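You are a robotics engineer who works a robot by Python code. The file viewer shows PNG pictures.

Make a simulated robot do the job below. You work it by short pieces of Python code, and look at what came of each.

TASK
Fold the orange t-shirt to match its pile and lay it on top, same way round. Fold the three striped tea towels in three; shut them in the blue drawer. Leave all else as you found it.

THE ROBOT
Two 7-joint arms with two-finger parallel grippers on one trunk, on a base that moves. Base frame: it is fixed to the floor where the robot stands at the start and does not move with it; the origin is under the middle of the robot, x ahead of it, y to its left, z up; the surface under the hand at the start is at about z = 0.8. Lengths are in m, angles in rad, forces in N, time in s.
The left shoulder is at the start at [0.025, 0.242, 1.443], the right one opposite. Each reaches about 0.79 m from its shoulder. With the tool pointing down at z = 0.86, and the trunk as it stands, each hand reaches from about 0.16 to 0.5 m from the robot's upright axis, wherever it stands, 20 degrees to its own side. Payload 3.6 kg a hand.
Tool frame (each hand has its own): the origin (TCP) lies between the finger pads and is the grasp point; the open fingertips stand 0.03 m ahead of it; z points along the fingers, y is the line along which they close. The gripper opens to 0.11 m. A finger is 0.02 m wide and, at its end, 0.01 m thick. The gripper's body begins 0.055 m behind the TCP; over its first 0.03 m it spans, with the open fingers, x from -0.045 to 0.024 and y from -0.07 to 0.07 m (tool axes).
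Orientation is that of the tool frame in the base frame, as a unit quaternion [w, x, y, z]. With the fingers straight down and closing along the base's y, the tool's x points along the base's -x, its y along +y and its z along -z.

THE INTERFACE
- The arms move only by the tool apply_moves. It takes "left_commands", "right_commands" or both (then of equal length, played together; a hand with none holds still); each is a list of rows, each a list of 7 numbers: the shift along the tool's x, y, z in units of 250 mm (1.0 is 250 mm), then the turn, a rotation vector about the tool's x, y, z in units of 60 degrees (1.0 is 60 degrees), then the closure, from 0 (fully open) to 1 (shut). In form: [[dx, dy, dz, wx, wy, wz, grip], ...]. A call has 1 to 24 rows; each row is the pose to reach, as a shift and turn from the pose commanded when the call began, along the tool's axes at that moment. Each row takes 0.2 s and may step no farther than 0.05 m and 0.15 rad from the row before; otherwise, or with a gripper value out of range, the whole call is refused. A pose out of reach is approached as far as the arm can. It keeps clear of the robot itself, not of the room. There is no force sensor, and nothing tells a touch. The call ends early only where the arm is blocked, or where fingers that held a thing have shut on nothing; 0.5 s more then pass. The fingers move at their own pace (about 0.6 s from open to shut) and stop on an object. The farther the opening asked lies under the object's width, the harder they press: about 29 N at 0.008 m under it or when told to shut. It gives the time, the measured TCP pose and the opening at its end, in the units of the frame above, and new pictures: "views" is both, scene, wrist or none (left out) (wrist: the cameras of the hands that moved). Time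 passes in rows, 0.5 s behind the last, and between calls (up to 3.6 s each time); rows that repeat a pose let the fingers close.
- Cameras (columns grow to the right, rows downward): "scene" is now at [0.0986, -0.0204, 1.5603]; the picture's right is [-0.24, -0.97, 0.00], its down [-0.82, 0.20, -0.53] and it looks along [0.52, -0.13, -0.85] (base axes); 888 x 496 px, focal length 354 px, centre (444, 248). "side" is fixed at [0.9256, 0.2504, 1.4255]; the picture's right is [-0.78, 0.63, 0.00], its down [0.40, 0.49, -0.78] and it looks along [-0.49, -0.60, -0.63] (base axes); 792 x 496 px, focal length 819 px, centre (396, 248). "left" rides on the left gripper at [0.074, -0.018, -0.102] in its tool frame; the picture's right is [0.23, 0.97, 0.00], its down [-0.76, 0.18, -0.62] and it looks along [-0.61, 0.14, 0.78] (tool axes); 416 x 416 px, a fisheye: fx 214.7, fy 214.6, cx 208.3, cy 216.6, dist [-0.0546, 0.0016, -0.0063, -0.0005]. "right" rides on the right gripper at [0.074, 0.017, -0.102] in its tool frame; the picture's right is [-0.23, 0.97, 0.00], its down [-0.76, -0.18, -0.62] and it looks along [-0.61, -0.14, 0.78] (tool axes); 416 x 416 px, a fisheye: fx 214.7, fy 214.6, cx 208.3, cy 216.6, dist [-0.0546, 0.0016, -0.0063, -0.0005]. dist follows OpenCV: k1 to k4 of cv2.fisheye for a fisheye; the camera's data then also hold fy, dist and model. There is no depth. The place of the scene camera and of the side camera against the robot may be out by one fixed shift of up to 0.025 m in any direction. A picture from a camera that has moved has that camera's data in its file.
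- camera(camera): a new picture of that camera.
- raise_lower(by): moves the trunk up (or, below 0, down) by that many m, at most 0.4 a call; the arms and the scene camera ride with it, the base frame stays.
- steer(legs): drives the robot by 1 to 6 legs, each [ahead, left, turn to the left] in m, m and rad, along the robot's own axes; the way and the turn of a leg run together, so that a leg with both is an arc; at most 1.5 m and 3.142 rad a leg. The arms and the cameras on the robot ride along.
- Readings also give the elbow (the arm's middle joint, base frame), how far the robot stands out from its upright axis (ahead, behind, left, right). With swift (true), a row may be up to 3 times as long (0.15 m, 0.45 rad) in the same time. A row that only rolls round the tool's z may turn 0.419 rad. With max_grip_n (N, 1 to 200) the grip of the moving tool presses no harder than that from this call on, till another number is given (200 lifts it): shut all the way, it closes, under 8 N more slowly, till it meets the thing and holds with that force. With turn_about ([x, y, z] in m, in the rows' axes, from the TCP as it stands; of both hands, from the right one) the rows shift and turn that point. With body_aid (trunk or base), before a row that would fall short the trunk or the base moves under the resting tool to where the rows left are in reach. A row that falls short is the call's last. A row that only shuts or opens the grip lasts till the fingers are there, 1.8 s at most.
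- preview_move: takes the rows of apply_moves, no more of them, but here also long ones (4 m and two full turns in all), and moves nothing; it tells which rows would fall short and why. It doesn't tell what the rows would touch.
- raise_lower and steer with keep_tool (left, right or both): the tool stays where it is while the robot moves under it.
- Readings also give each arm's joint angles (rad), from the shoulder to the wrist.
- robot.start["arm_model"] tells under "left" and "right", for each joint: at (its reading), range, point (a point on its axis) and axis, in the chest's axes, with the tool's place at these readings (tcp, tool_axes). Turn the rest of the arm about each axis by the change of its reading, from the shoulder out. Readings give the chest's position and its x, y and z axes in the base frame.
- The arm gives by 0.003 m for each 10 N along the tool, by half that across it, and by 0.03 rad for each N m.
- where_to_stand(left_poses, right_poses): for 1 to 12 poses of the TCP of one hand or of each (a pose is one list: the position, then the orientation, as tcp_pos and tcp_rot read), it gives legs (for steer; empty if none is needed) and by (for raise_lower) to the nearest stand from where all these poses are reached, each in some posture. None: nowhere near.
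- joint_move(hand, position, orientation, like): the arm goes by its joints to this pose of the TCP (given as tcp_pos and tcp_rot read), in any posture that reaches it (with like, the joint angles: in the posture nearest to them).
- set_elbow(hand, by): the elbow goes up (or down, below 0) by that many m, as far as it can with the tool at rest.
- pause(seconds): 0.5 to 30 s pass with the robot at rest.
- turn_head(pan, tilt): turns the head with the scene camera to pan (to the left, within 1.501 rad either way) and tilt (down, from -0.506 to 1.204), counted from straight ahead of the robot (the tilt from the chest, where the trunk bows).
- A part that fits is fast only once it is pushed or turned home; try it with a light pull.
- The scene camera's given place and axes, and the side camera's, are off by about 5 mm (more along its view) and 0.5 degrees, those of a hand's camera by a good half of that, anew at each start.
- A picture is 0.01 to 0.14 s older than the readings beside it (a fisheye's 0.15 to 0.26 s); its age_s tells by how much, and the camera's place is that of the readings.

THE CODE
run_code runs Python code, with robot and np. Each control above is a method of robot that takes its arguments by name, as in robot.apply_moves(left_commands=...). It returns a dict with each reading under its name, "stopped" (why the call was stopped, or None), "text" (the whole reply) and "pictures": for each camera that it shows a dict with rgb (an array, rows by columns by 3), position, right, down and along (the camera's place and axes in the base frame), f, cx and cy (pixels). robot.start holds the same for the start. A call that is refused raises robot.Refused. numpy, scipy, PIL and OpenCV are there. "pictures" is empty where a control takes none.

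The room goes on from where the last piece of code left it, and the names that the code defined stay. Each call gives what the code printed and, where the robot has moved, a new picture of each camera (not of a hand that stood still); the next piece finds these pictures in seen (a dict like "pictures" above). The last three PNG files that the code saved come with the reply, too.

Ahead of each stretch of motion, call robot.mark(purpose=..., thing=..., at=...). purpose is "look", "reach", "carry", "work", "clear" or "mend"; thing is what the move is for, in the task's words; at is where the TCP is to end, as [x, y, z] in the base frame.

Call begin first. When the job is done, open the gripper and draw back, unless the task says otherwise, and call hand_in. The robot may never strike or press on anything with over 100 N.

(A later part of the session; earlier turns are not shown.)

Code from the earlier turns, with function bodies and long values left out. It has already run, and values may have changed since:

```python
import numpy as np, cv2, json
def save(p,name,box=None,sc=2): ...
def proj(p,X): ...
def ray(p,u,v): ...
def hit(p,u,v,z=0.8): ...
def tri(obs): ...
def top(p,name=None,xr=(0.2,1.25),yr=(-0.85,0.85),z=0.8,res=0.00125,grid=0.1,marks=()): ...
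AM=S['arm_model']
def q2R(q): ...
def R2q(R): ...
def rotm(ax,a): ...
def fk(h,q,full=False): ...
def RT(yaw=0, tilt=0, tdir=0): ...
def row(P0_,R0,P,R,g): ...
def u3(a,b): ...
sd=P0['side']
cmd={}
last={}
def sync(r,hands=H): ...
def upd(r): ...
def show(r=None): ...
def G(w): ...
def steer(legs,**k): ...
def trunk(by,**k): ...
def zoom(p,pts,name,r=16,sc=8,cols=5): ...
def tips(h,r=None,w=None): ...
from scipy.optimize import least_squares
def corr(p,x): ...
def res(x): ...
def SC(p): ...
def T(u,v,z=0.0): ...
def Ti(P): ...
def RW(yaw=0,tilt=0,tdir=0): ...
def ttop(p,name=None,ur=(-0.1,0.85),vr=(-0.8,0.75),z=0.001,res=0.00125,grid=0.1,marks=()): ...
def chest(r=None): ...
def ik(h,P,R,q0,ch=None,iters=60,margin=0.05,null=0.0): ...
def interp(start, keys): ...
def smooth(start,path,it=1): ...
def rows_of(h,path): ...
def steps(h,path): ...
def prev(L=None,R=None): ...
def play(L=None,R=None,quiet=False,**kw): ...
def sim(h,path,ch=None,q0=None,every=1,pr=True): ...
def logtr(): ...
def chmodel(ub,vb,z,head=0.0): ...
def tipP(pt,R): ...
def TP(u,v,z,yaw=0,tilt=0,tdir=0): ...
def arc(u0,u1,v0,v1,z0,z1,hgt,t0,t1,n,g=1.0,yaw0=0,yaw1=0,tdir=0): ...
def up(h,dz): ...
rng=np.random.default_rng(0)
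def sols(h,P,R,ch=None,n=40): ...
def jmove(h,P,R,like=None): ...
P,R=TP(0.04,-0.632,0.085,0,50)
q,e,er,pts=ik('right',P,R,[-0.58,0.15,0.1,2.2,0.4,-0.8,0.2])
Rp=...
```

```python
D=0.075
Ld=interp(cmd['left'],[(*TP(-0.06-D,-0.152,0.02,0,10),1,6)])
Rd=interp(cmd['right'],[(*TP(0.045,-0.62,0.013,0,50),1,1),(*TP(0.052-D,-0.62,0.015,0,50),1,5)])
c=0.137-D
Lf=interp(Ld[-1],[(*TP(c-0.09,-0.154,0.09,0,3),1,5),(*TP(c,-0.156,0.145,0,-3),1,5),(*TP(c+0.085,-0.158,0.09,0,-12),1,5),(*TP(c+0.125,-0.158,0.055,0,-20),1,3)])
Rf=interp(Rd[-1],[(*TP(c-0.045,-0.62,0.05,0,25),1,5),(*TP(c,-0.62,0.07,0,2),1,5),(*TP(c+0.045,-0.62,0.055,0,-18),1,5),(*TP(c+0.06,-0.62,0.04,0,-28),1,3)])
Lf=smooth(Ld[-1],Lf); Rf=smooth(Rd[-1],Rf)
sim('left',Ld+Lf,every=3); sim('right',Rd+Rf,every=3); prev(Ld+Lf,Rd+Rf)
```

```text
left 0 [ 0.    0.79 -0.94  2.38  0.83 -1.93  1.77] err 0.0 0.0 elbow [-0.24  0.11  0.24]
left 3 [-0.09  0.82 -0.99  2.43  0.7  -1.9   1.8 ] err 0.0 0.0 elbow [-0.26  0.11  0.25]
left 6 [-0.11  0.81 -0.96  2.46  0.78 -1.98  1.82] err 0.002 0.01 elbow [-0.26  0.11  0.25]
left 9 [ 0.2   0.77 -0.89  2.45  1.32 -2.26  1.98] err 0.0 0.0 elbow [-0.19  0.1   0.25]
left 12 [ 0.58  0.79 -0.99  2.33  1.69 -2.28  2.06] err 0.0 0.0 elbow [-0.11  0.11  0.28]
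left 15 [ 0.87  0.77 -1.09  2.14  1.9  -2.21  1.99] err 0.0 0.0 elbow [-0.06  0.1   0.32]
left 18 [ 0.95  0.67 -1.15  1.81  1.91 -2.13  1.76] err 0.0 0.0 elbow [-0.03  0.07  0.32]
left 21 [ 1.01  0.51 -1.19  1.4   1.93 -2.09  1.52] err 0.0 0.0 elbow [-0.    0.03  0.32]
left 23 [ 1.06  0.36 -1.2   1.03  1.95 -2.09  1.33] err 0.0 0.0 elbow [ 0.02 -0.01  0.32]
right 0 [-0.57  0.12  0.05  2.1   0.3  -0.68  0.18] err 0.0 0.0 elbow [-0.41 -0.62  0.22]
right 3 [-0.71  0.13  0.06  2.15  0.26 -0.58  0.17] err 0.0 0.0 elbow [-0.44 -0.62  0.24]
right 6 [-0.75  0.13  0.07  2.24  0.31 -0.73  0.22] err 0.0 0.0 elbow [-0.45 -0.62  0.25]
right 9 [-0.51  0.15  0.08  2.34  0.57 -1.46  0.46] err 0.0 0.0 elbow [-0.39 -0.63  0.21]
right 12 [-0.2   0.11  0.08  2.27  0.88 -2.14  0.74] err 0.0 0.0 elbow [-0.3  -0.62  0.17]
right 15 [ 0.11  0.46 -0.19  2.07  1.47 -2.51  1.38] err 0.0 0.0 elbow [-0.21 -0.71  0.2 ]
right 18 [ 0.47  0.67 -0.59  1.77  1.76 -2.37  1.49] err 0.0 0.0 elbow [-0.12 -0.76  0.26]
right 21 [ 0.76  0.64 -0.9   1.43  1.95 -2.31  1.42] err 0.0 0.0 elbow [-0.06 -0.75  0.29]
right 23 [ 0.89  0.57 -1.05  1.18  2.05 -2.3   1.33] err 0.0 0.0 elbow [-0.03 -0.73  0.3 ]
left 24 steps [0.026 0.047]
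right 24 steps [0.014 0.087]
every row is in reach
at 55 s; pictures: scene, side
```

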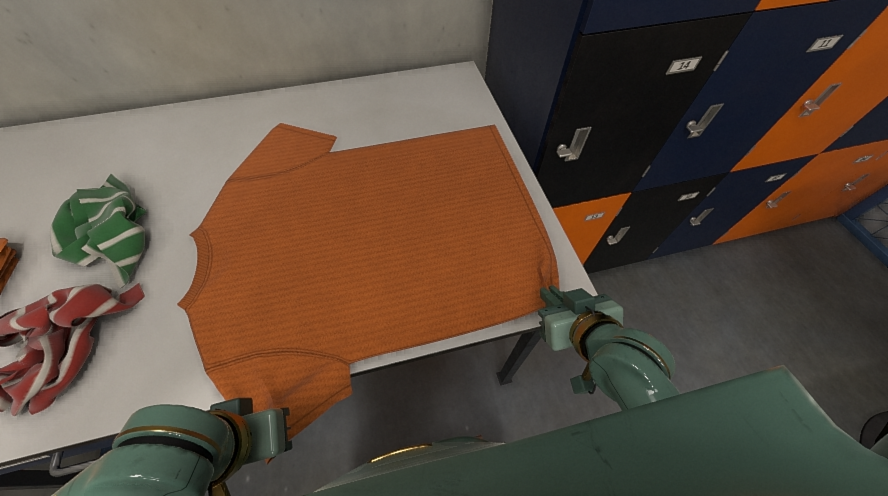

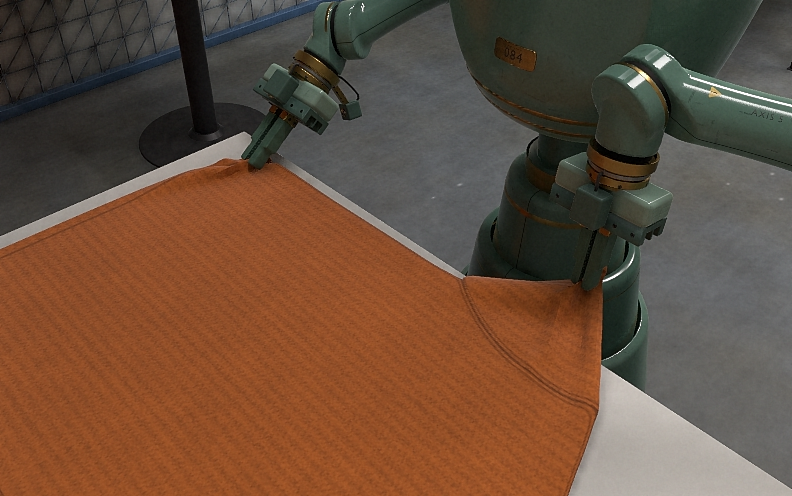

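```python
robot.mark(purpose='work',thing='orange t-shirt',at=list(T(c+0.125,-0.158,0.08)))
Lf=interp(Ld[-1],[(*TP(c-0.10,-0.154,0.10,0,2),1,5),(*TP(c,-0.156,0.16,0,-3),1,5),(*TP(c+0.08,-0.158,0.105,0,-12),1,5),(*TP(c+0.115,-0.158,0.065,0,-20),1,3)])
Rf=interp(Rd[-1],[(*TP(c-0.052,-0.62,0.055,0,25),1,5),(*TP(c,-0.62,0.076,0,2),1,5),(*TP(c+0.04,-0.62,0.06,0,-18),1,5),(*TP(c+0.055,-0.62,0.045,0,-28),1,3)])
Lf=smooth(Ld[-1],Lf); Rf=smooth(Rd[-1],Rf)
def look(name='a.png',ur=(-0.1,0.7),vr=(-0.8,0.2),z=0.004,res=0.0008,grid=0.05,marks=()):
    global PS
    PS=SC(robot.camera(camera='scene')['pictures']['scene'])
    ttop(PS,name,z=z,ur=ur,vr=vr,res=res,grid=grid,marks=marks)
if prev(Ld+Lf,Rd+Rf): play(Ld+Lf,Rd+Rf); look()
```

```text
left 24 steps [0.026 0.047]
right 24 steps [0.014 0.087]
every row is in reach
t 61.8 stopped None base [0.1273, -0.3576, 0.054] chest [0.1561, -0.3545, 1.2824] pitch 4.3 trunk [-0.396, 0.367] out [0.59, 0.33, 0.4, 0.46]
  left [ 0.5911 -0.1452  0.8931] err mm [ 0.   0.4 -0.1] rot err 0.001 w 0.003 elbow [0.392, -0.0229, 1.087] q [0.89, 0.316, -0.848, 1.14, 1.866, -2.412, 1.504]
  right [ 0.565  -0.6103  0.8717] err mm [ 0.2 -0.1  0.2] rot err 0.006 w 0.0033 elbow [0.3929, -0.7249, 1.0819] q [0.784, 0.539, -0.843, 1.237, 2.042, -2.494, 1.457]
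at 62 s; pictures: scene, right, left, side, a.png
```

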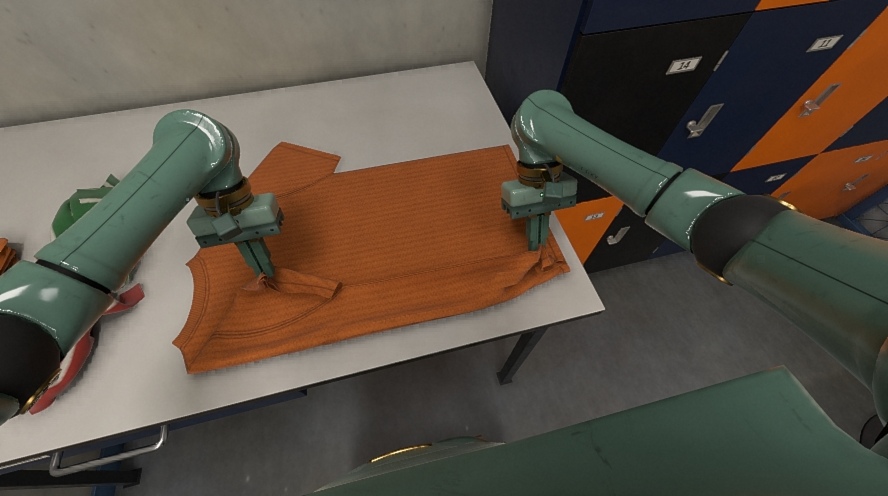

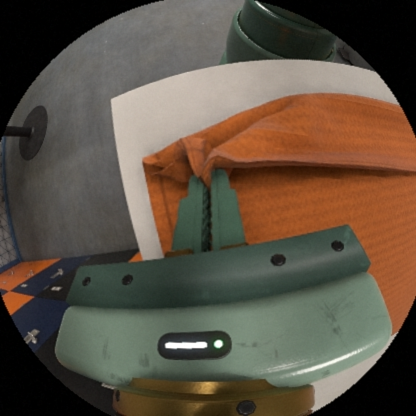

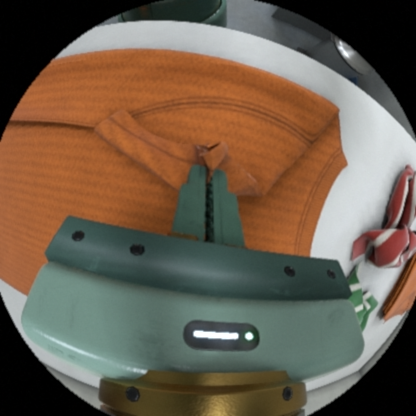

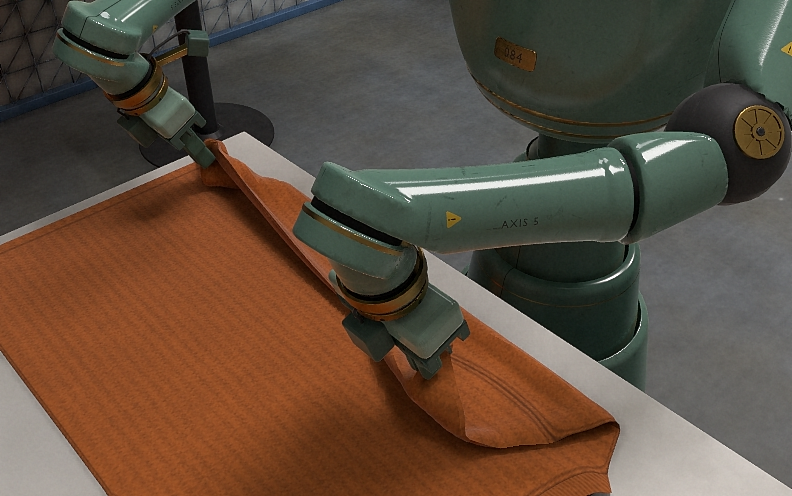

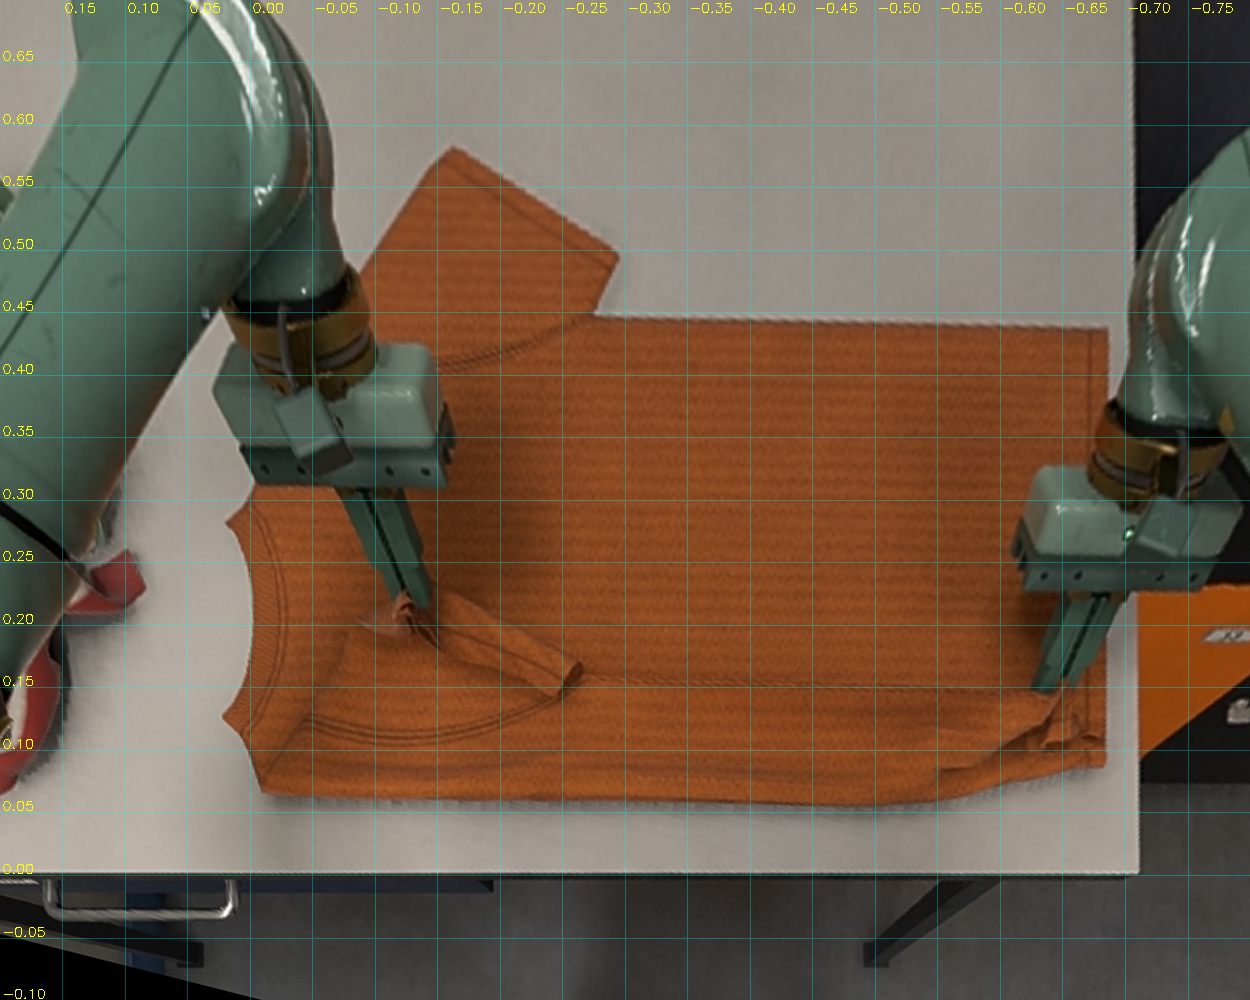

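```python
Lp=interp(cmd['left'],[(*TP(0.20,-0.158,0.03,0,-22),1,3),(*TP(0.203,-0.158,0.03,0,-22),G(0.035),2),(*TP(0.225,-0.158,0.05,0,-12),G(0.045),3),(*TP(0.27,-0.165,0.11,0,15),G(0.045),5)])
Rp=interp(cmd['right'],[(*TP(0.115,-0.637,0.022,0,-30),1,3),(*TP(0.118,-0.637,0.022,0,-30),G(0.035),2),(*TP(0.15,-0.637,0.04,0,-20),G(0.045),3),(*TP(0.24,-0.64,0.10,0,15),G(0.045),5)])
if prev(Lp,Rp):
    play(Lp[:5],Rp[:5],quiet=True); robot.mark(purpose='clear',thing='orange t-shirt',at=list(Lp[-1][0])); play(Lp[5:],Rp[5:]); look()
```

```text
left 13 steps [0.014 0.094]
right 13 steps [0.019 0.122]
every row is in reach
t 65.4 stopped None base [0.1273, -0.3576, 0.054] chest [0.1564, -0.3546, 1.2821] pitch 4.4 trunk [-0.396, 0.367] out [0.58, 0.33, 0.42, 0.49]
  left [ 0.6664 -0.1478  0.9388] err mm [ 0.1 -0.1 -0.2] rot err 0.005 w 0.0449 elbow [0.375, 0.0029, 1.0821] q [0.838, 0.405, -0.806, 1.48, 1.248, -1.923, 1.306]
  right [ 0.6675 -0.6241  0.9303] err mm [ 0.4 -0.4  1.3] rot err 0.005 w 0.0455 elbow [0.3602, -0.7529, 1.071] q [0.639, 0.614, -0.55, 1.597, 1.279, -1.885, 1.056]
at 65 s; pictures: scene, right, left, side, a.png
```

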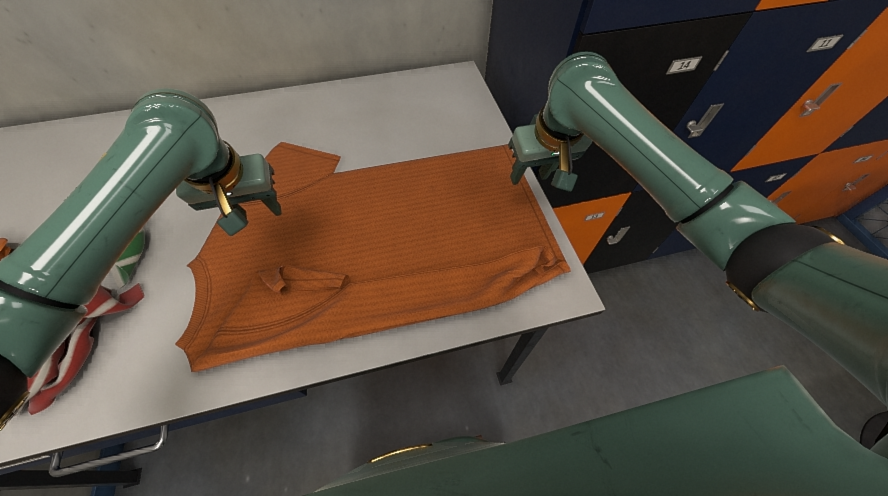

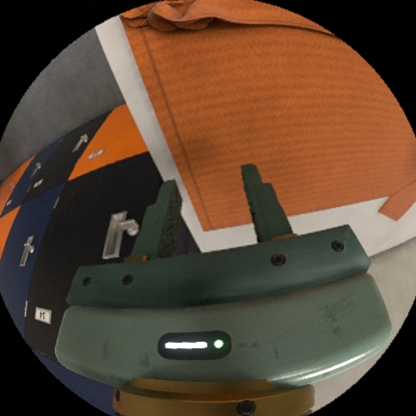

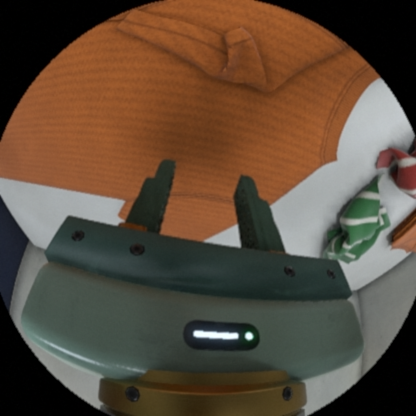

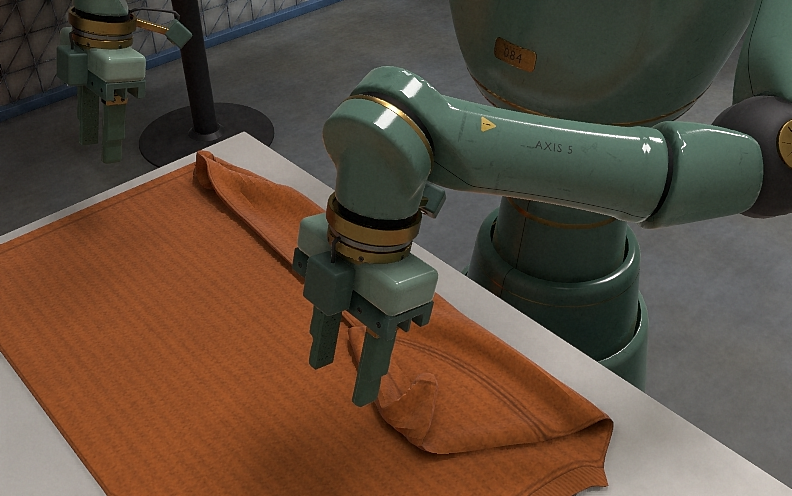

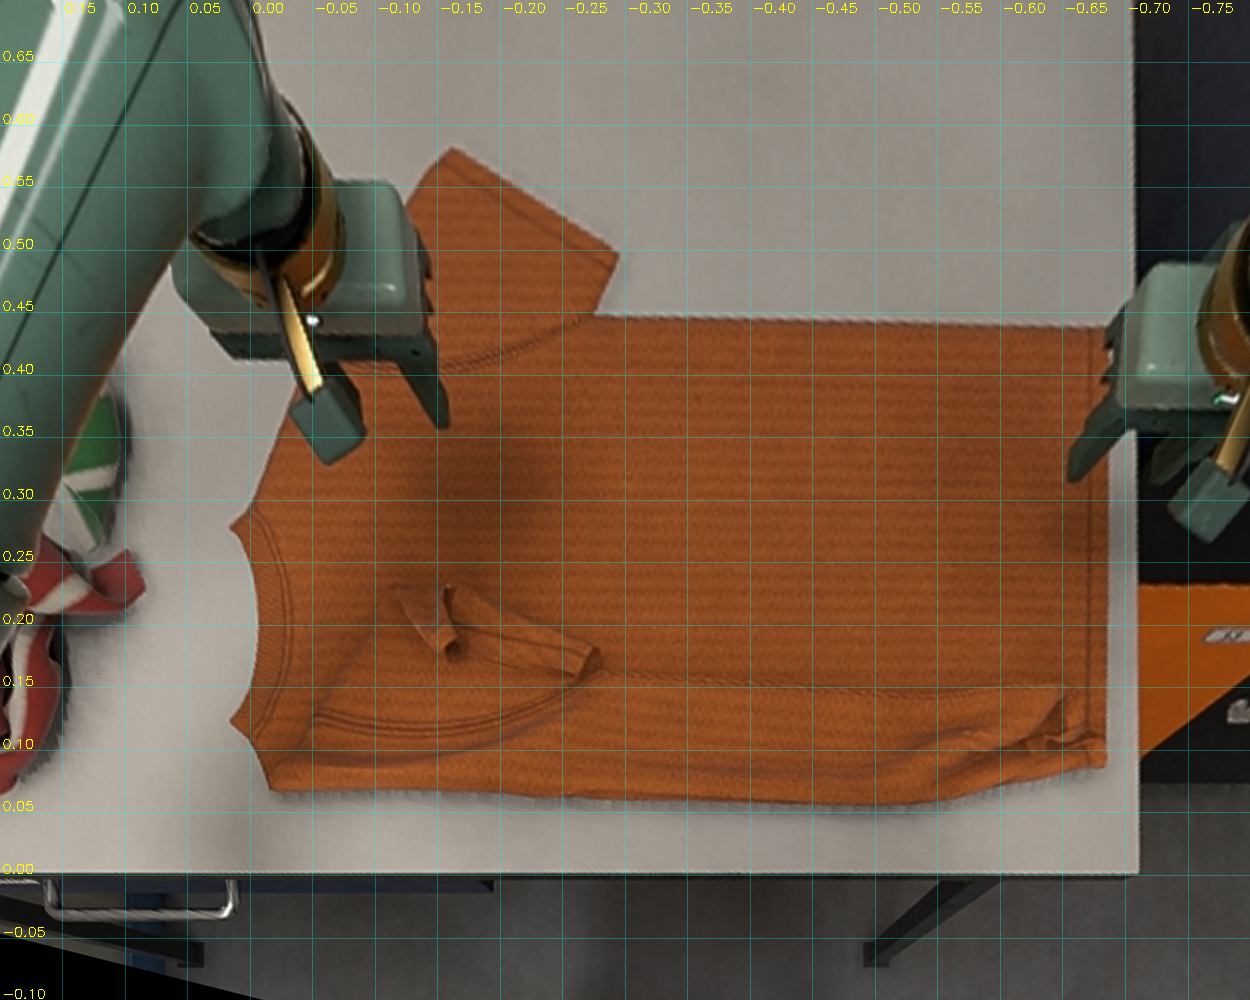

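```python
save(seen['side'],'a.png',(150,120,390,300),5)
save(PS,'b.png',(470,220,600,320),8)
ch=chmodel(-0.225,-0.385,1.13); print(Ti(ch[0]))
Lq=[(*TP(0.545,-0.168,0.01,0,30),1)]+arc(0.545,0.19,-0.168,-0.168,0.01,0.05,0.14,30,65,8)
Rq=[(*TP(0.43,-0.645,0.01,0,10),1)]+arc(0.43,0.28,-0.645,-0.645,0.01,0.04,0.06,10,60,8)
sim('left',Lq,ch); sim('right',Rq,ch)
```

```text
[-0.1436022 -0.385      0.33     ]
left 0 [ 1.28  0.22 -0.73  0.82  0.95 -1.39  0.75] err 0.0 0.0 elbow [ 0.16 -0.09  0.19]
left 1 [ 1.23  0.32 -0.7   1.13  0.98 -1.56  0.91] err 0.0 0.0 elbow [ 0.14 -0.06  0.19]
left 2 [ 1.16  0.42 -0.66  1.48  1.05 -1.76  1.1 ] err 0.0 0.0 elbow [ 0.13 -0.03  0.17]
left 3 [ 1.08  0.53 -0.63  1.84  1.13 -1.95  1.31] err 0.0 0.0 elbow [0.1  0.   0.16]
left 4 [ 0.99  0.65 -0.61  2.18  1.2  -2.1   1.53] err 0.0 0.0 elbow [0.07 0.03 0.16]
left 5 [ 0.89  0.8  -0.67  2.46  1.16 -2.14  1.74] err 0.003 0.01 elbow [0.04 0.07 0.16]
left 6 [ 0.66  0.94 -0.72  2.46  0.89 -2.07  1.82] err 0.085 0.25 elbow [-0.02  0.1   0.15]
left 7 [ 0.41  1.07 -0.88  2.46  0.37 -1.87  1.85] err 0.116 0.32 elbow [-0.07  0.12  0.16]
left 8 [ 0.29  1.03 -1.06  2.46 -0.09 -1.66  1.89] err 0.055 0.15 elbow [-0.1   0.11  0.15]
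right 0 [ 1.13  0.4  -0.61  1.22  1.39 -2.1   1.09] err 0.0 0.0 elbow [ 0.12 -0.73  0.17]
right 1 [ 1.08  0.47 -0.61  1.41  1.39 -2.08  1.16] err 0.0 0.0 elbow [ 0.11 -0.75  0.16]
right 2 [ 1.02  0.56 -0.6   1.63  1.38 -2.07  1.24] err 0.0 0.0 elbow [ 0.09 -0.78  0.15]
right 3 [ 0.94  0.65 -0.58  1.85  1.34 -2.04  1.32] err 0.0 0.0 elbow [ 0.07 -0.8   0.15]
right 4 [ 0.83  0.73 -0.56  2.06  1.26 -1.98  1.37] err 0.0 0.0 elbow [ 0.04 -0.82  0.14]
right 5 [ 0.69  0.81 -0.53  2.24  1.11 -1.88  1.4 ] err 0.0 0.0 elbow [ 0.   -0.84  0.14]
right 6 [ 0.52  0.86 -0.5   2.36  0.88 -1.73  1.4 ] err 0.0 0.0 elbow [-0.04 -0.85  0.13]
right 7 [ 0.35  0.9  -0.5   2.41  0.59 -1.54  1.4 ] err 0.0 0.0 elbow [-0.07 -0.86  0.13]
right 8 [ 0.21  0.9  -0.53  2.38  0.26 -1.33  1.42] err 0.0 0.0 elbow [-0.1  -0.86  0.12]
at 65 s; pictures: a.png, b.png
```

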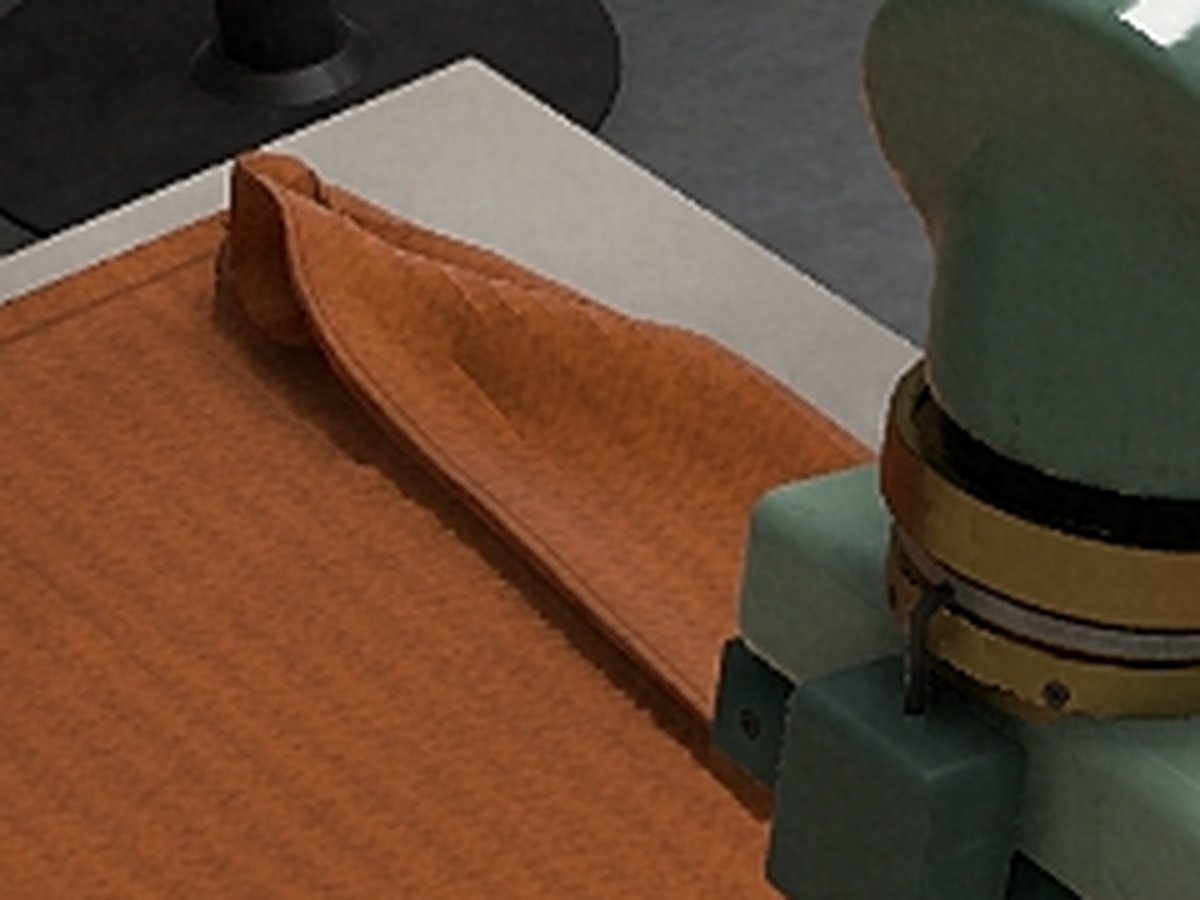

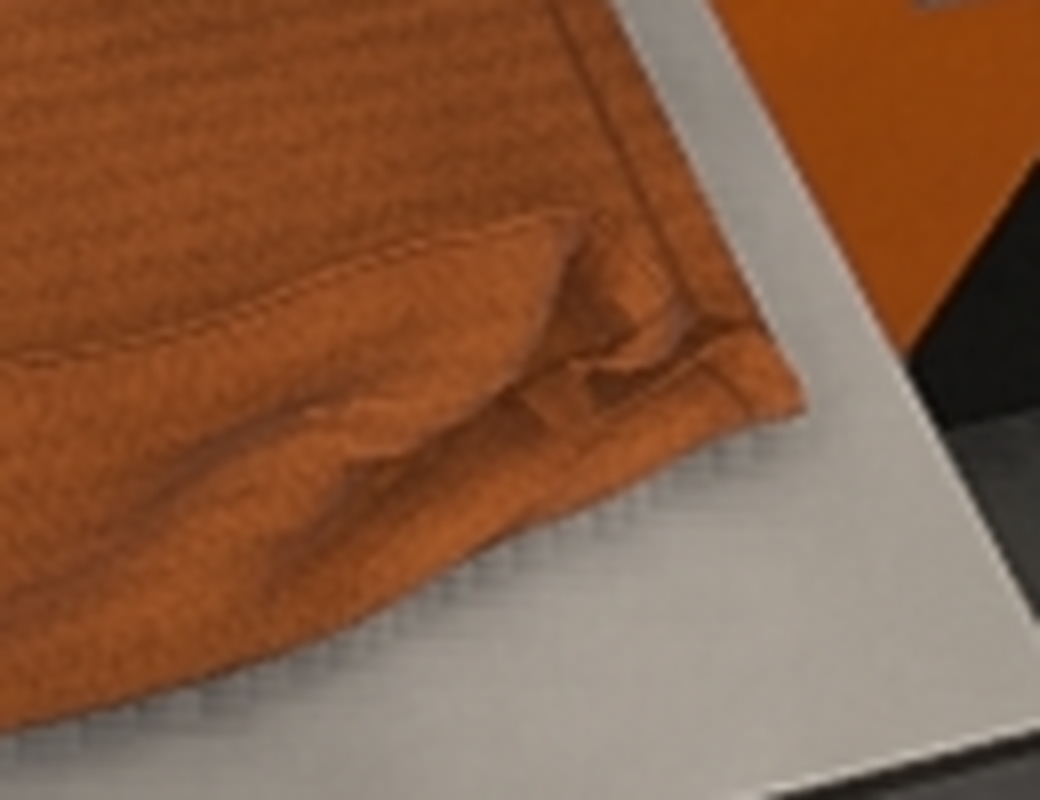

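```python
robot.mark(purpose='mend',thing='orange t-shirt',at=list(T(0.07,-0.645,0.06)))
Rp=smooth(cmd['right'],interp(cmd['right'],[(*TP(0.11,-0.645,0.08,0,15),G(0.025),4),(*TP(0.065,-0.645,0.04,0,15),G(0.02),3)]))
play(None,Rp)
p=robot.camera(camera='right')['pictures']['right']; save(p,'a.png',(90,60,330,270),4.5)
```

```text
t 67.1 stopped None base [0.1273, -0.3576, 0.054] chest [0.156, -0.3546, 1.2823] pitch 4.3 trunk [-0.396, 0.367] out [0.58, 0.33, 0.42, 0.56]
  left [ 0.666  -0.1476  0.9388] err mm [-0.3  0.1 -0.2] rot err 0.005 w 0.0449 elbow [0.375, 0.0029, 1.0821] q [0.838, 0.405, -0.806, 1.48, 1.246, -1.922, 1.304]
  right [ 0.4924 -0.6397  0.8691] err mm [-0.3  0.3  0.1] rot err 0.006 w 0.0215 elbow [0.2212, -0.8278, 1.075] q [0.04, 0.894, -0.475, 2.121, 1.058, -1.63, 1.21]
at 67 s; pictures: scene, right, side, a.png
```

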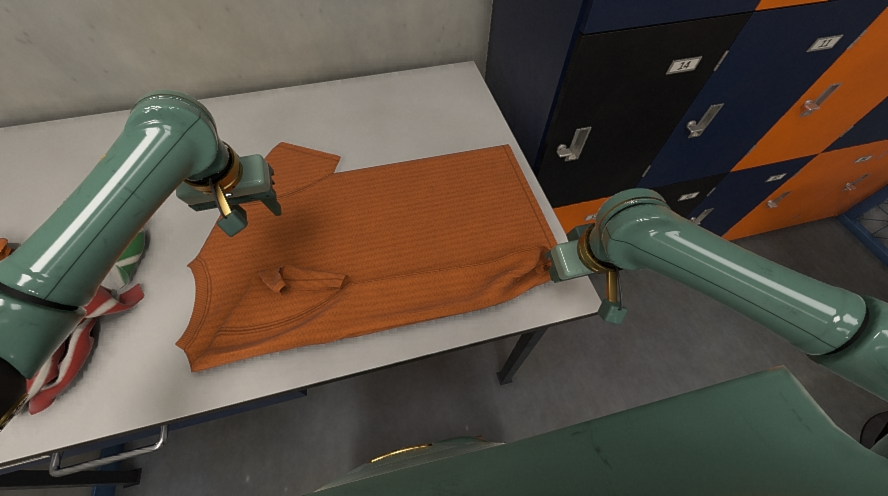

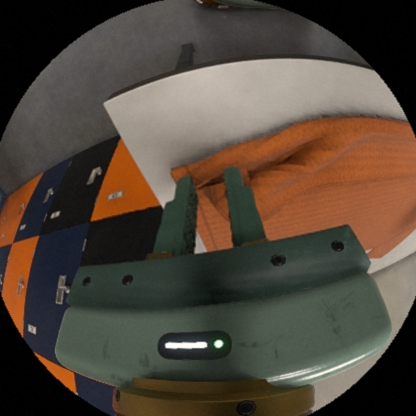

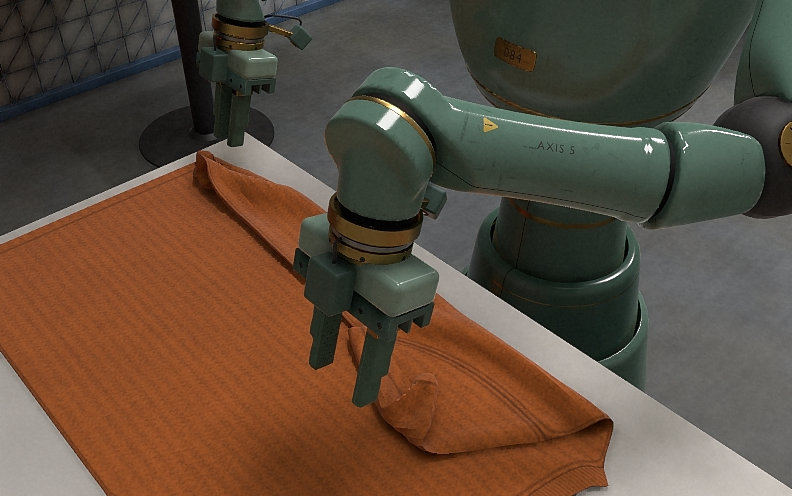

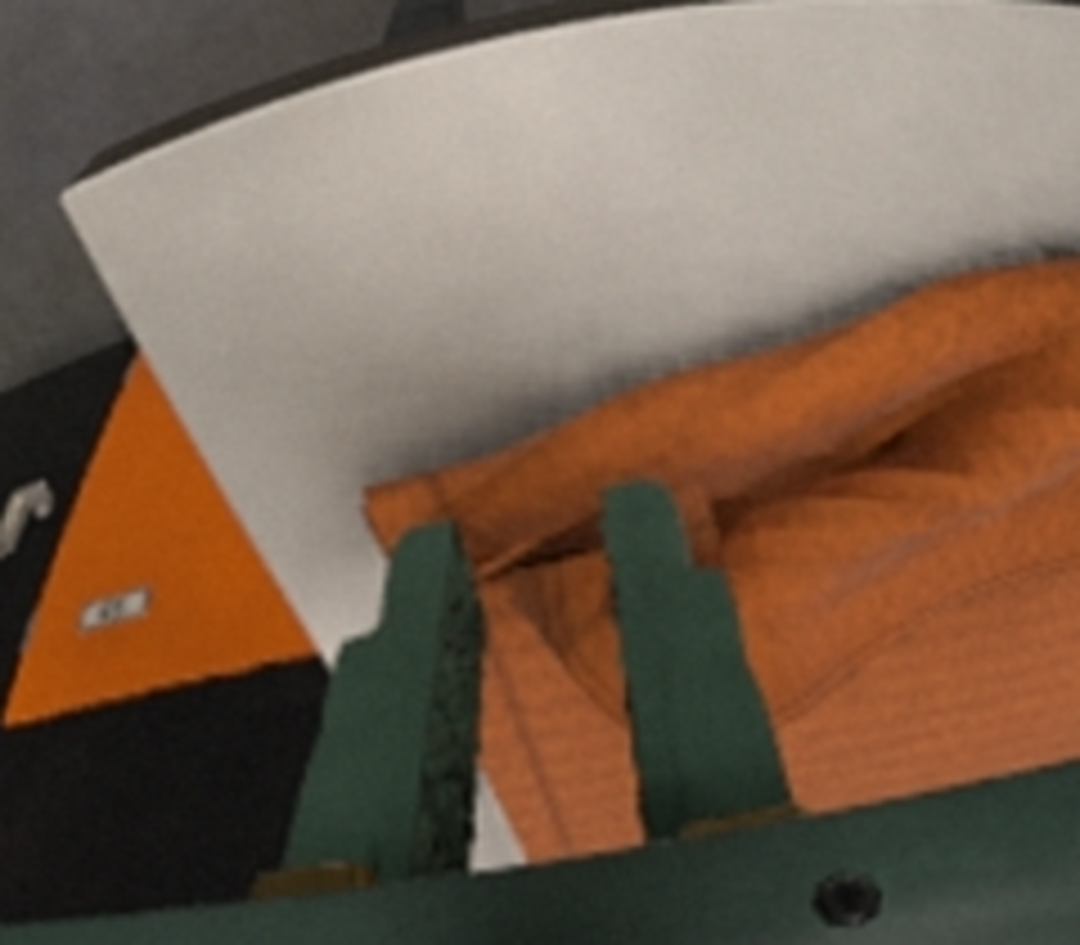

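```python
sdp=seen['side']
X=tips('left')+tips('right')+[T(0,-0.709,0)]
print(proj(sdp,X).round(1))
zoom(sdp,proj(sdp,X),'a.png',r=24,sc=5)
print(Ti(tri([(PS,541.9,246.9),(sdp,206,158)])[0]),Ti(tri([(PS,555.5,260),(sdp,199,152)])[0]))
```

```text
[[350.4 392.6]
 [309.1 356.4]
 [231.5 142.6]
 [218.5 133.6]
 [241.1 129. ]]
[ 0.11773442 -0.6231997   0.04803208] [ 0.10246674 -0.65346223  0.03023033]
at 67 s; pictures: a.png
```

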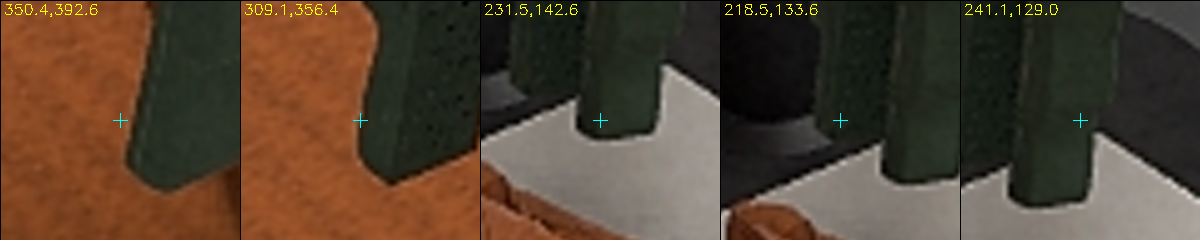

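```python
obsD=[(sdp,X[0],(362,400)),(sdp,X[1],(318,363.5)),(sdp,X[2],(235.5,143.5)),(sdp,X[3],(222,134.5)),(sdp,X[4],(244,131)),(sd,[0.4223,-0.130,0.801],(544,340)),(sd,[0.5145,-0.258,0.801],(398,312))]
def resD(x): return np.r_[np.concatenate([proj(corr(p,x),X_)-np.array(uv) for p,X_,uv in obsD])/2,x[:3]/0.02,x[3:]/0.007]
XD=least_squares(resD,np.zeros(6)).x; print(XD.round(4),resD(XD).round(1))
def SD(p): return corr(p,XD)
print(Ti(tri([(PS,541.9,246.9),(SD(sdp),206,158)])[0]))
Rp=smooth(cmd['right'],interp(cmd['right'],[(*TP(0.095,-0.637,0.024,0,15),None,2),(*TP(0.135,-0.64,0.013,0,10),None,3),(*TP(0.20,-0.648,0.011,0,10),None,4),(*TP(0.25,-0.648,0.05,0,10),None,3),(*TP(0.29,-0.645,0.09,0,10),G(0.046),3)]))
if prev(None,Rp): play(None,Rp); look()
```

```text
[-0.0087 -0.0096  0.0008 -0.0084  0.0023  0.0077] [-0.8 -1.1  0.1 -1.1 -0.3  0.2 -0.1  0.2 -0.1 -0.8  0.1  1.   1.1  2.1
 -0.4 -0.5  0.  -1.2  0.3  1.1]
[ 0.11940263 -0.62515227  0.0488686 ]
right 15 steps [0.021 0.029]
every row is in reach
t 70.6 stopped None base [0.1273, -0.3576, 0.054] chest [0.1564, -0.3545, 1.2823] pitch 4.3 trunk [-0.396, 0.367] out [0.61, 0.33, 0.42, 0.44]
  left [ 0.6664 -0.1475  0.9386] err mm [ 0.1  0.2 -0.4] rot err 0.005 w 0.0449 elbow [0.375, 0.0029, 1.0821] q [0.838, 0.405, -0.806, 1.48, 1.246, -1.922, 1.304]
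  right [ 0.7203 -0.6258  0.92  ] err mm [ 0.5 -0.5  0.5] rot err 0.007 w 0.0455 elbow [0.41, -0.71, 1.091] q [0.834, 0.469, -0.578, 1.197, 1.265, -1.866, 0.881]
at 71 s; pictures: scene, right, side, a.png
```

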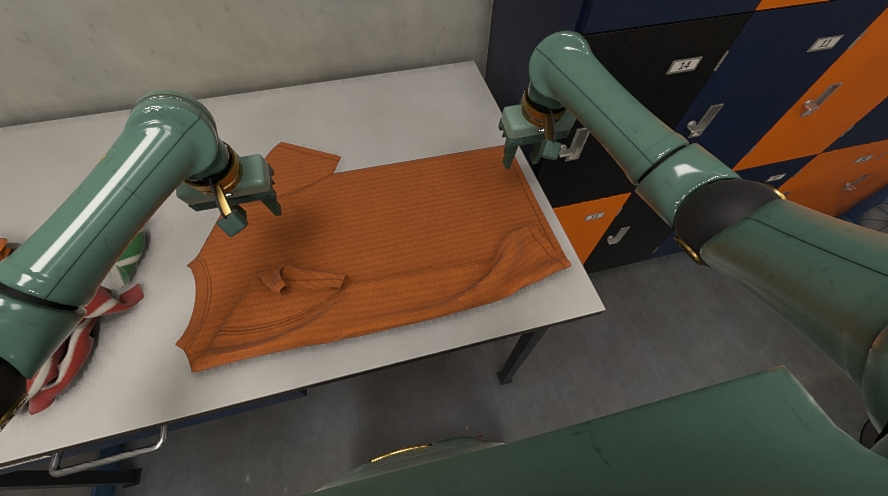

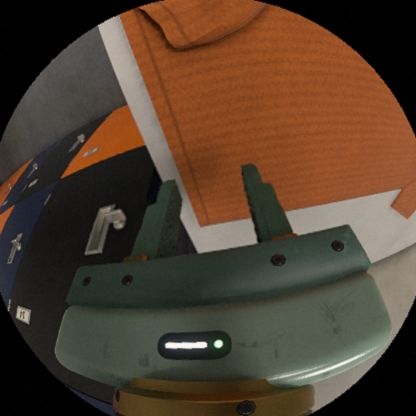

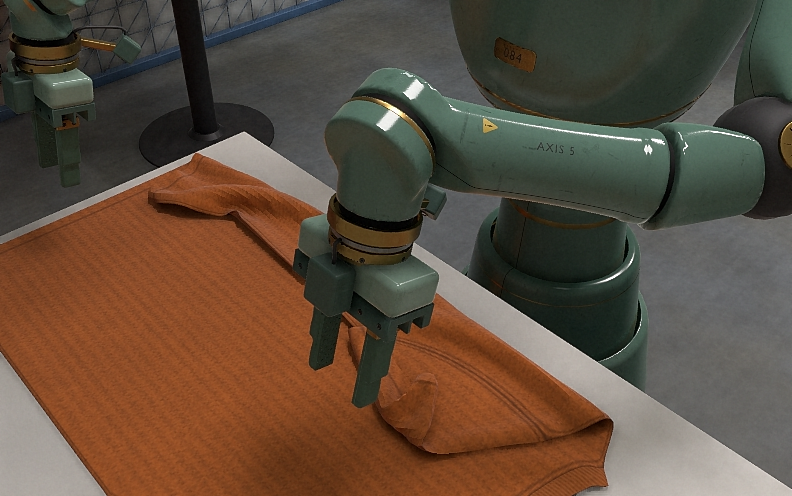

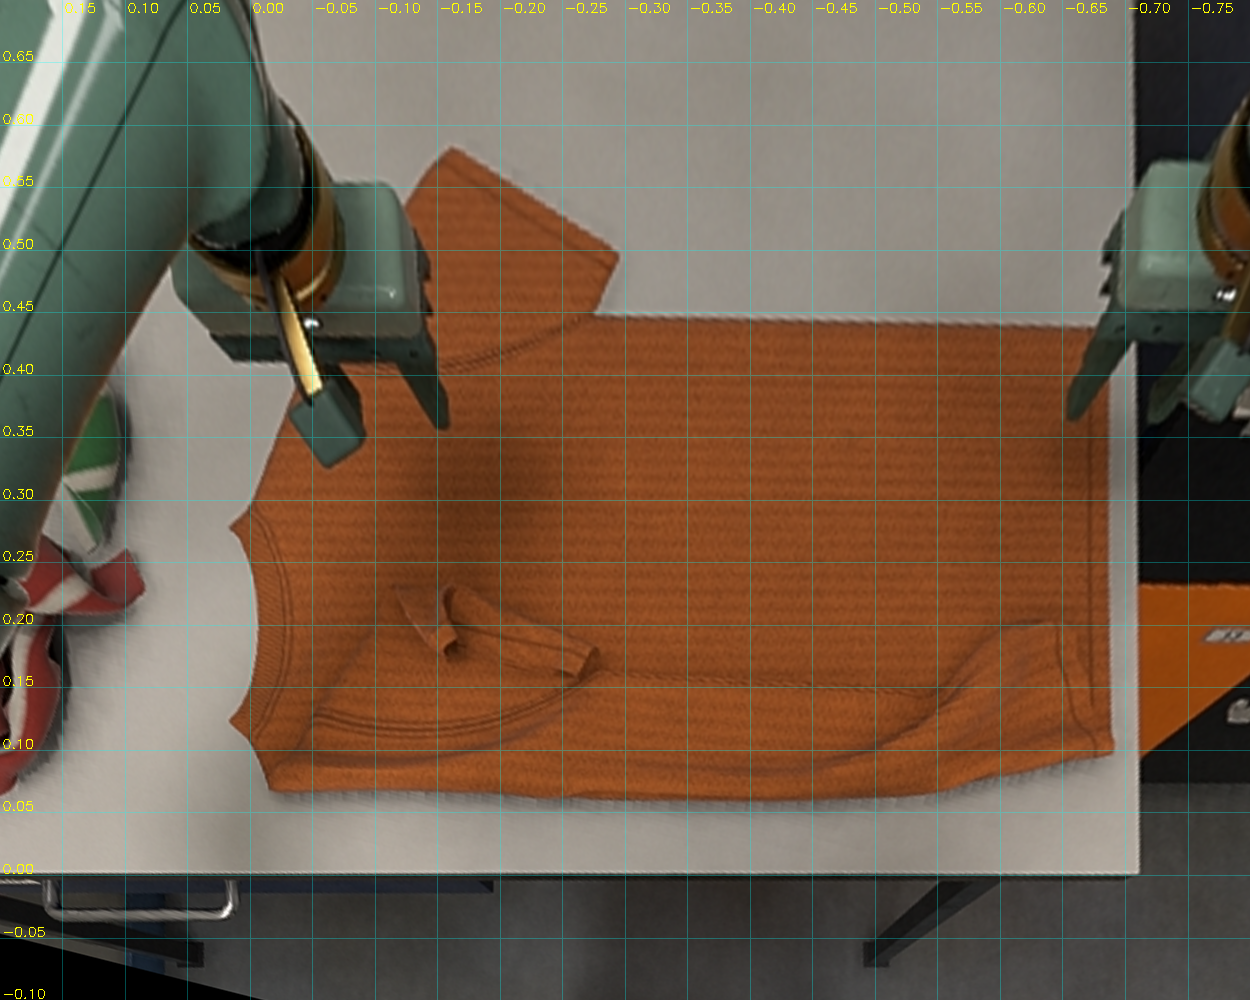

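```python
robot.mark(purpose='work',thing='orange t-shirt',at=list(T(0.30,-0.19,0.04)))
Lp=smooth(cmd['left'],interp(cmd['left'],[(*TP(0.15,-0.18,0.07,0,12),G(0.05),4),(*TP(0.135,-0.18,0.017,0,12),None,3),(*TP(0.17,-0.18,0.012,0,12),None,2),(*TP(0.285,-0.185,0.010,0,12),None,7),(*TP(0.325,-0.18,0.05,0,22),None,3),(*TP(0.34,-0.17,0.10,0,30),G(0.042),3)]))
Rp=interp(cmd['right'],[(*TP(0.29,-0.625,0.10,90,0),G(0.046),22)])
sim('right',Rp,every=7)
if prev(Lp,Rp): play(Lp,Rp); look()
```

```text
right 0 [ 0.84  0.47 -0.59  1.19  1.28 -1.86  0.81] err 0.0 0.0 elbow [-0.03 -0.71  0.29]
right 7 [ 0.91  0.48 -0.67  1.12  1.38 -1.87  0.32] err 0.0 0.0 elbow [-0.02 -0.71  0.31]
right 14 [ 0.98  0.46 -0.76  1.04  1.46 -1.9  -0.16] err 0.0 0.0 elbow [-0.   -0.7   0.32]
right 21 [ 1.05  0.43 -0.84  0.97  1.52 -1.94 -0.62] err 0.0 0.0 elbow [ 0.01 -0.69  0.33]
left 22 steps [0.031 0.058]
right 22 steps [0.001 0.072]
every row is in reach
t 75.9 stopped None base [0.1273, -0.3576, 0.054] chest [0.1566, -0.3547, 1.2826] pitch 4.4 trunk [-0.396, 0.367] out [0.64, 0.33, 0.4, 0.42]
  left [ 0.7298 -0.1489  0.9258] err mm [ 0.5 -0.2 -0.2] rot err 0.007 w 0.0419 elbow [0.383, -0.0142, 1.082] q [0.859, 0.349, -0.846, 1.311, 0.881, -1.503, 1.121]
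  right [ 0.7238 -0.6051  0.9308] err mm [ 0.1 -0.1  0.8] rot err 0.007 w 0.0455 elbow [0.444, -0.6849, 1.1219] q [1.004, 0.4, -0.716, 0.983, 1.443, -2.002, -0.623]
at 76 s; pictures: scene, right, left, side, a.png
```

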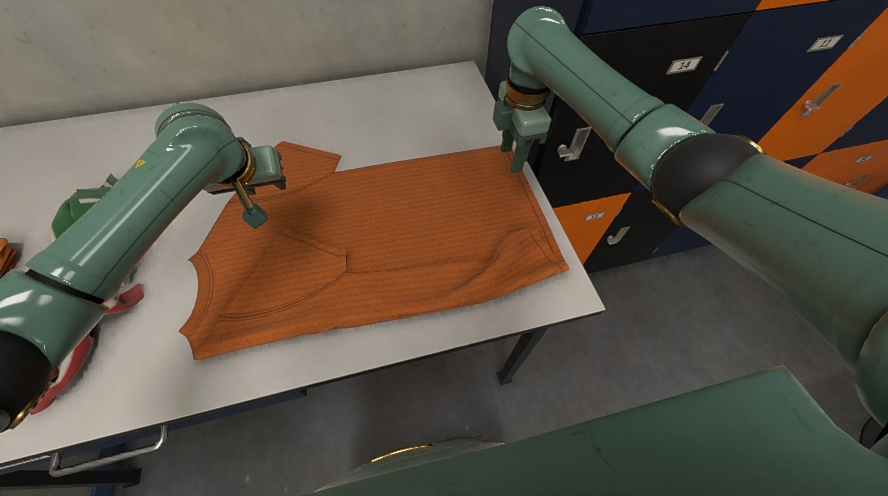

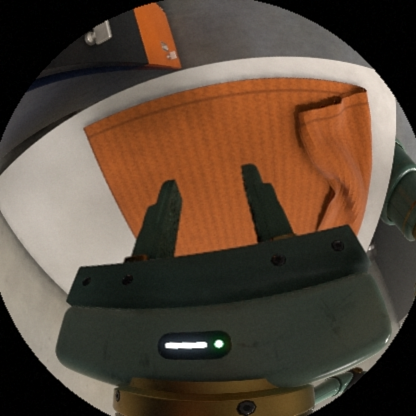

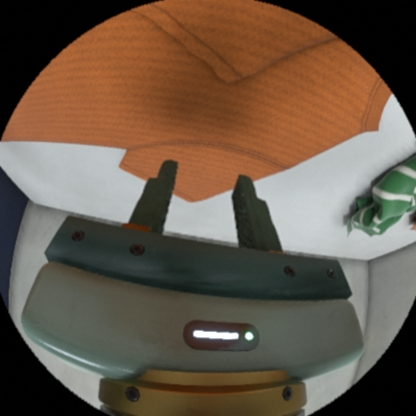

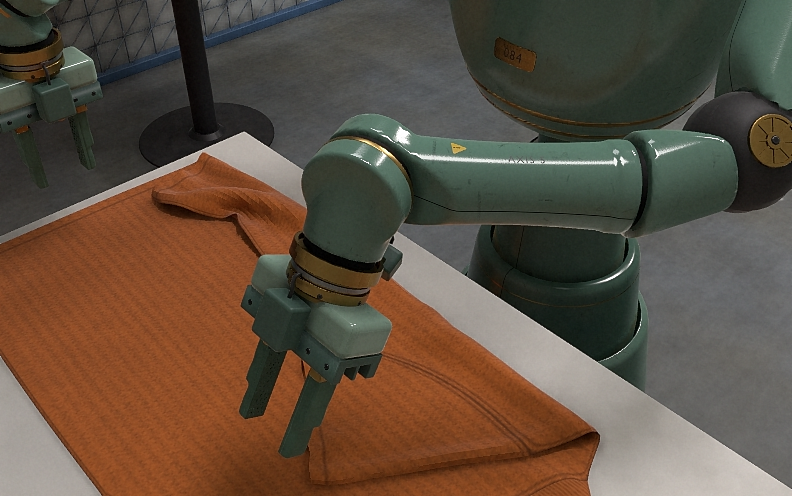

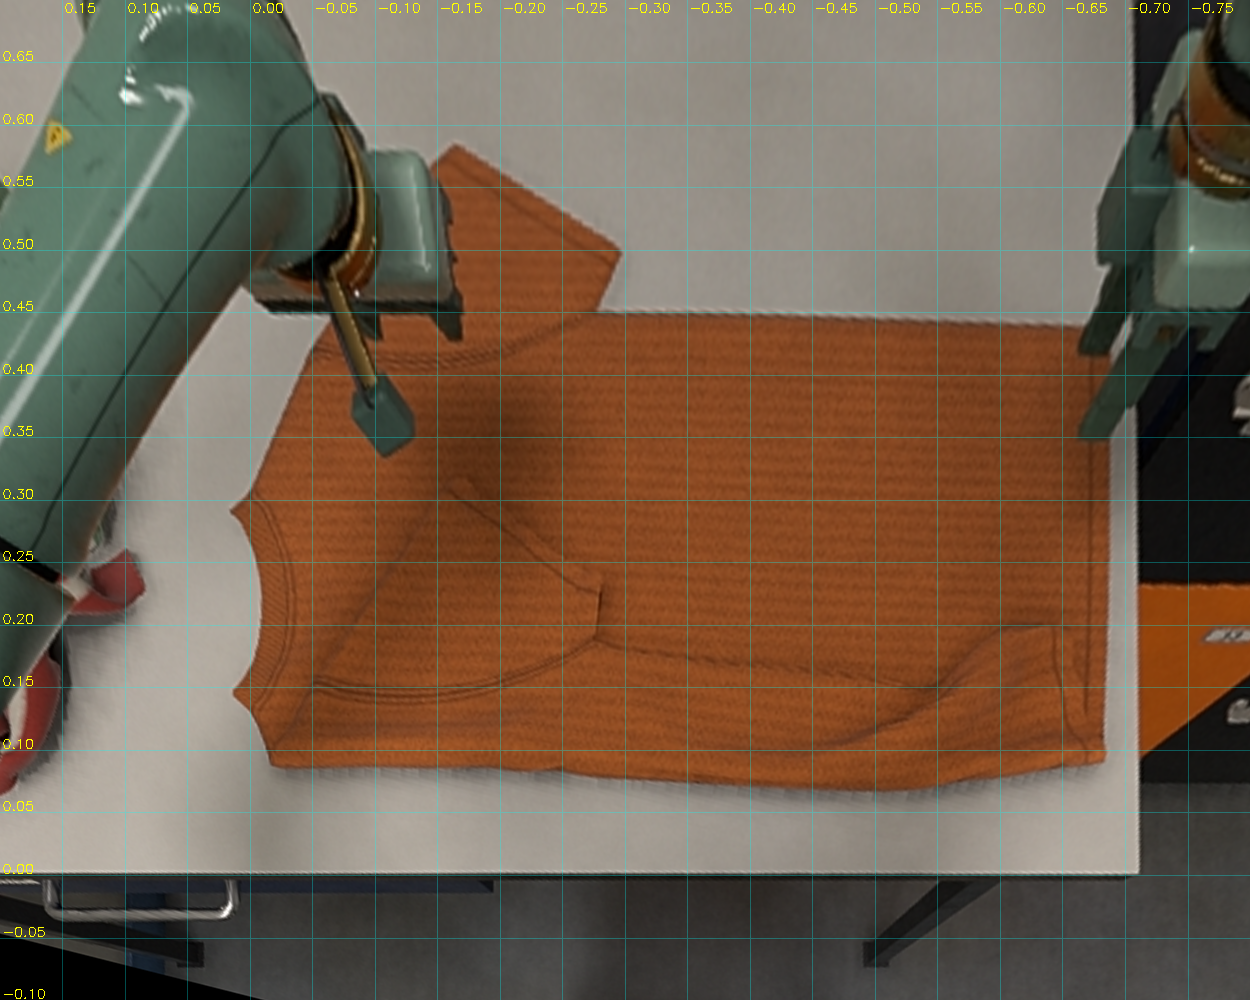

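```python
robot.mark(purpose='reach',thing='orange t-shirt',at=list(T(0.55,-0.17,0.03)))
r=steer([[0.055,-0.03,0.008]])
r=trunk(-0.155,keep_tool='both'); logtr()
print(Ti(np.array(last['robot x, y, heading'][:2])))
```

```text
t 77.5 stopped None base [0.1881, -0.3836, 0.062] chest [0.2149, -0.381, 1.2824] pitch 4.4 trunk [-0.396, 0.367] out [0.64, 0.29, 0.4, 0.42]
  left [ 0.786  -0.1713  0.9252] err mm [0. 0. 0.] rot err 0.0 w 0.0419 elbow [0.438, -0.0382, 1.082] q [0.859, 0.349, -0.846, 1.311, 0.881, -1.503, 1.121]
  right [ 0.7834 -0.6275  0.9303] err mm [0. 0. 0.] rot err 0.0 w 0.0455 elbow [0.5029, -0.7091, 1.1219] q [1.004, 0.4, -0.716, 0.983, 1.445, -2.002, -0.623]
t 80.6 stopped None base [0.1881, -0.3836, 0.062] chest [0.2601, -0.3782, 1.1296] pitch 11.8 trunk [-0.241, 0.522] out [0.64, 0.29, 0.42, 0.49]
  left [ 0.7865 -0.1709  0.9259] err mm [0. 0. 0.] rot err 0.0 w 0.0419 elbow [0.4969, -0.0141, 0.9559] q [1.082, 0.41, -0.689, 1.74, 1.312, -2.187, 1.491]
  right [ 0.7824 -0.6275  0.9312] err mm [0. 0. 0.] rot err 0.0 w 0.0455 elbow [0.5479, -0.772, 1.026] q [1.312, 0.641, -0.819, 1.457, 2.133, -2.536, 0.021]
TR [ 1.13   0.072 11.783]
[-0.23022542 -0.36951323  0.        ]
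at 81 s; pictures: scene, right, left, side
```

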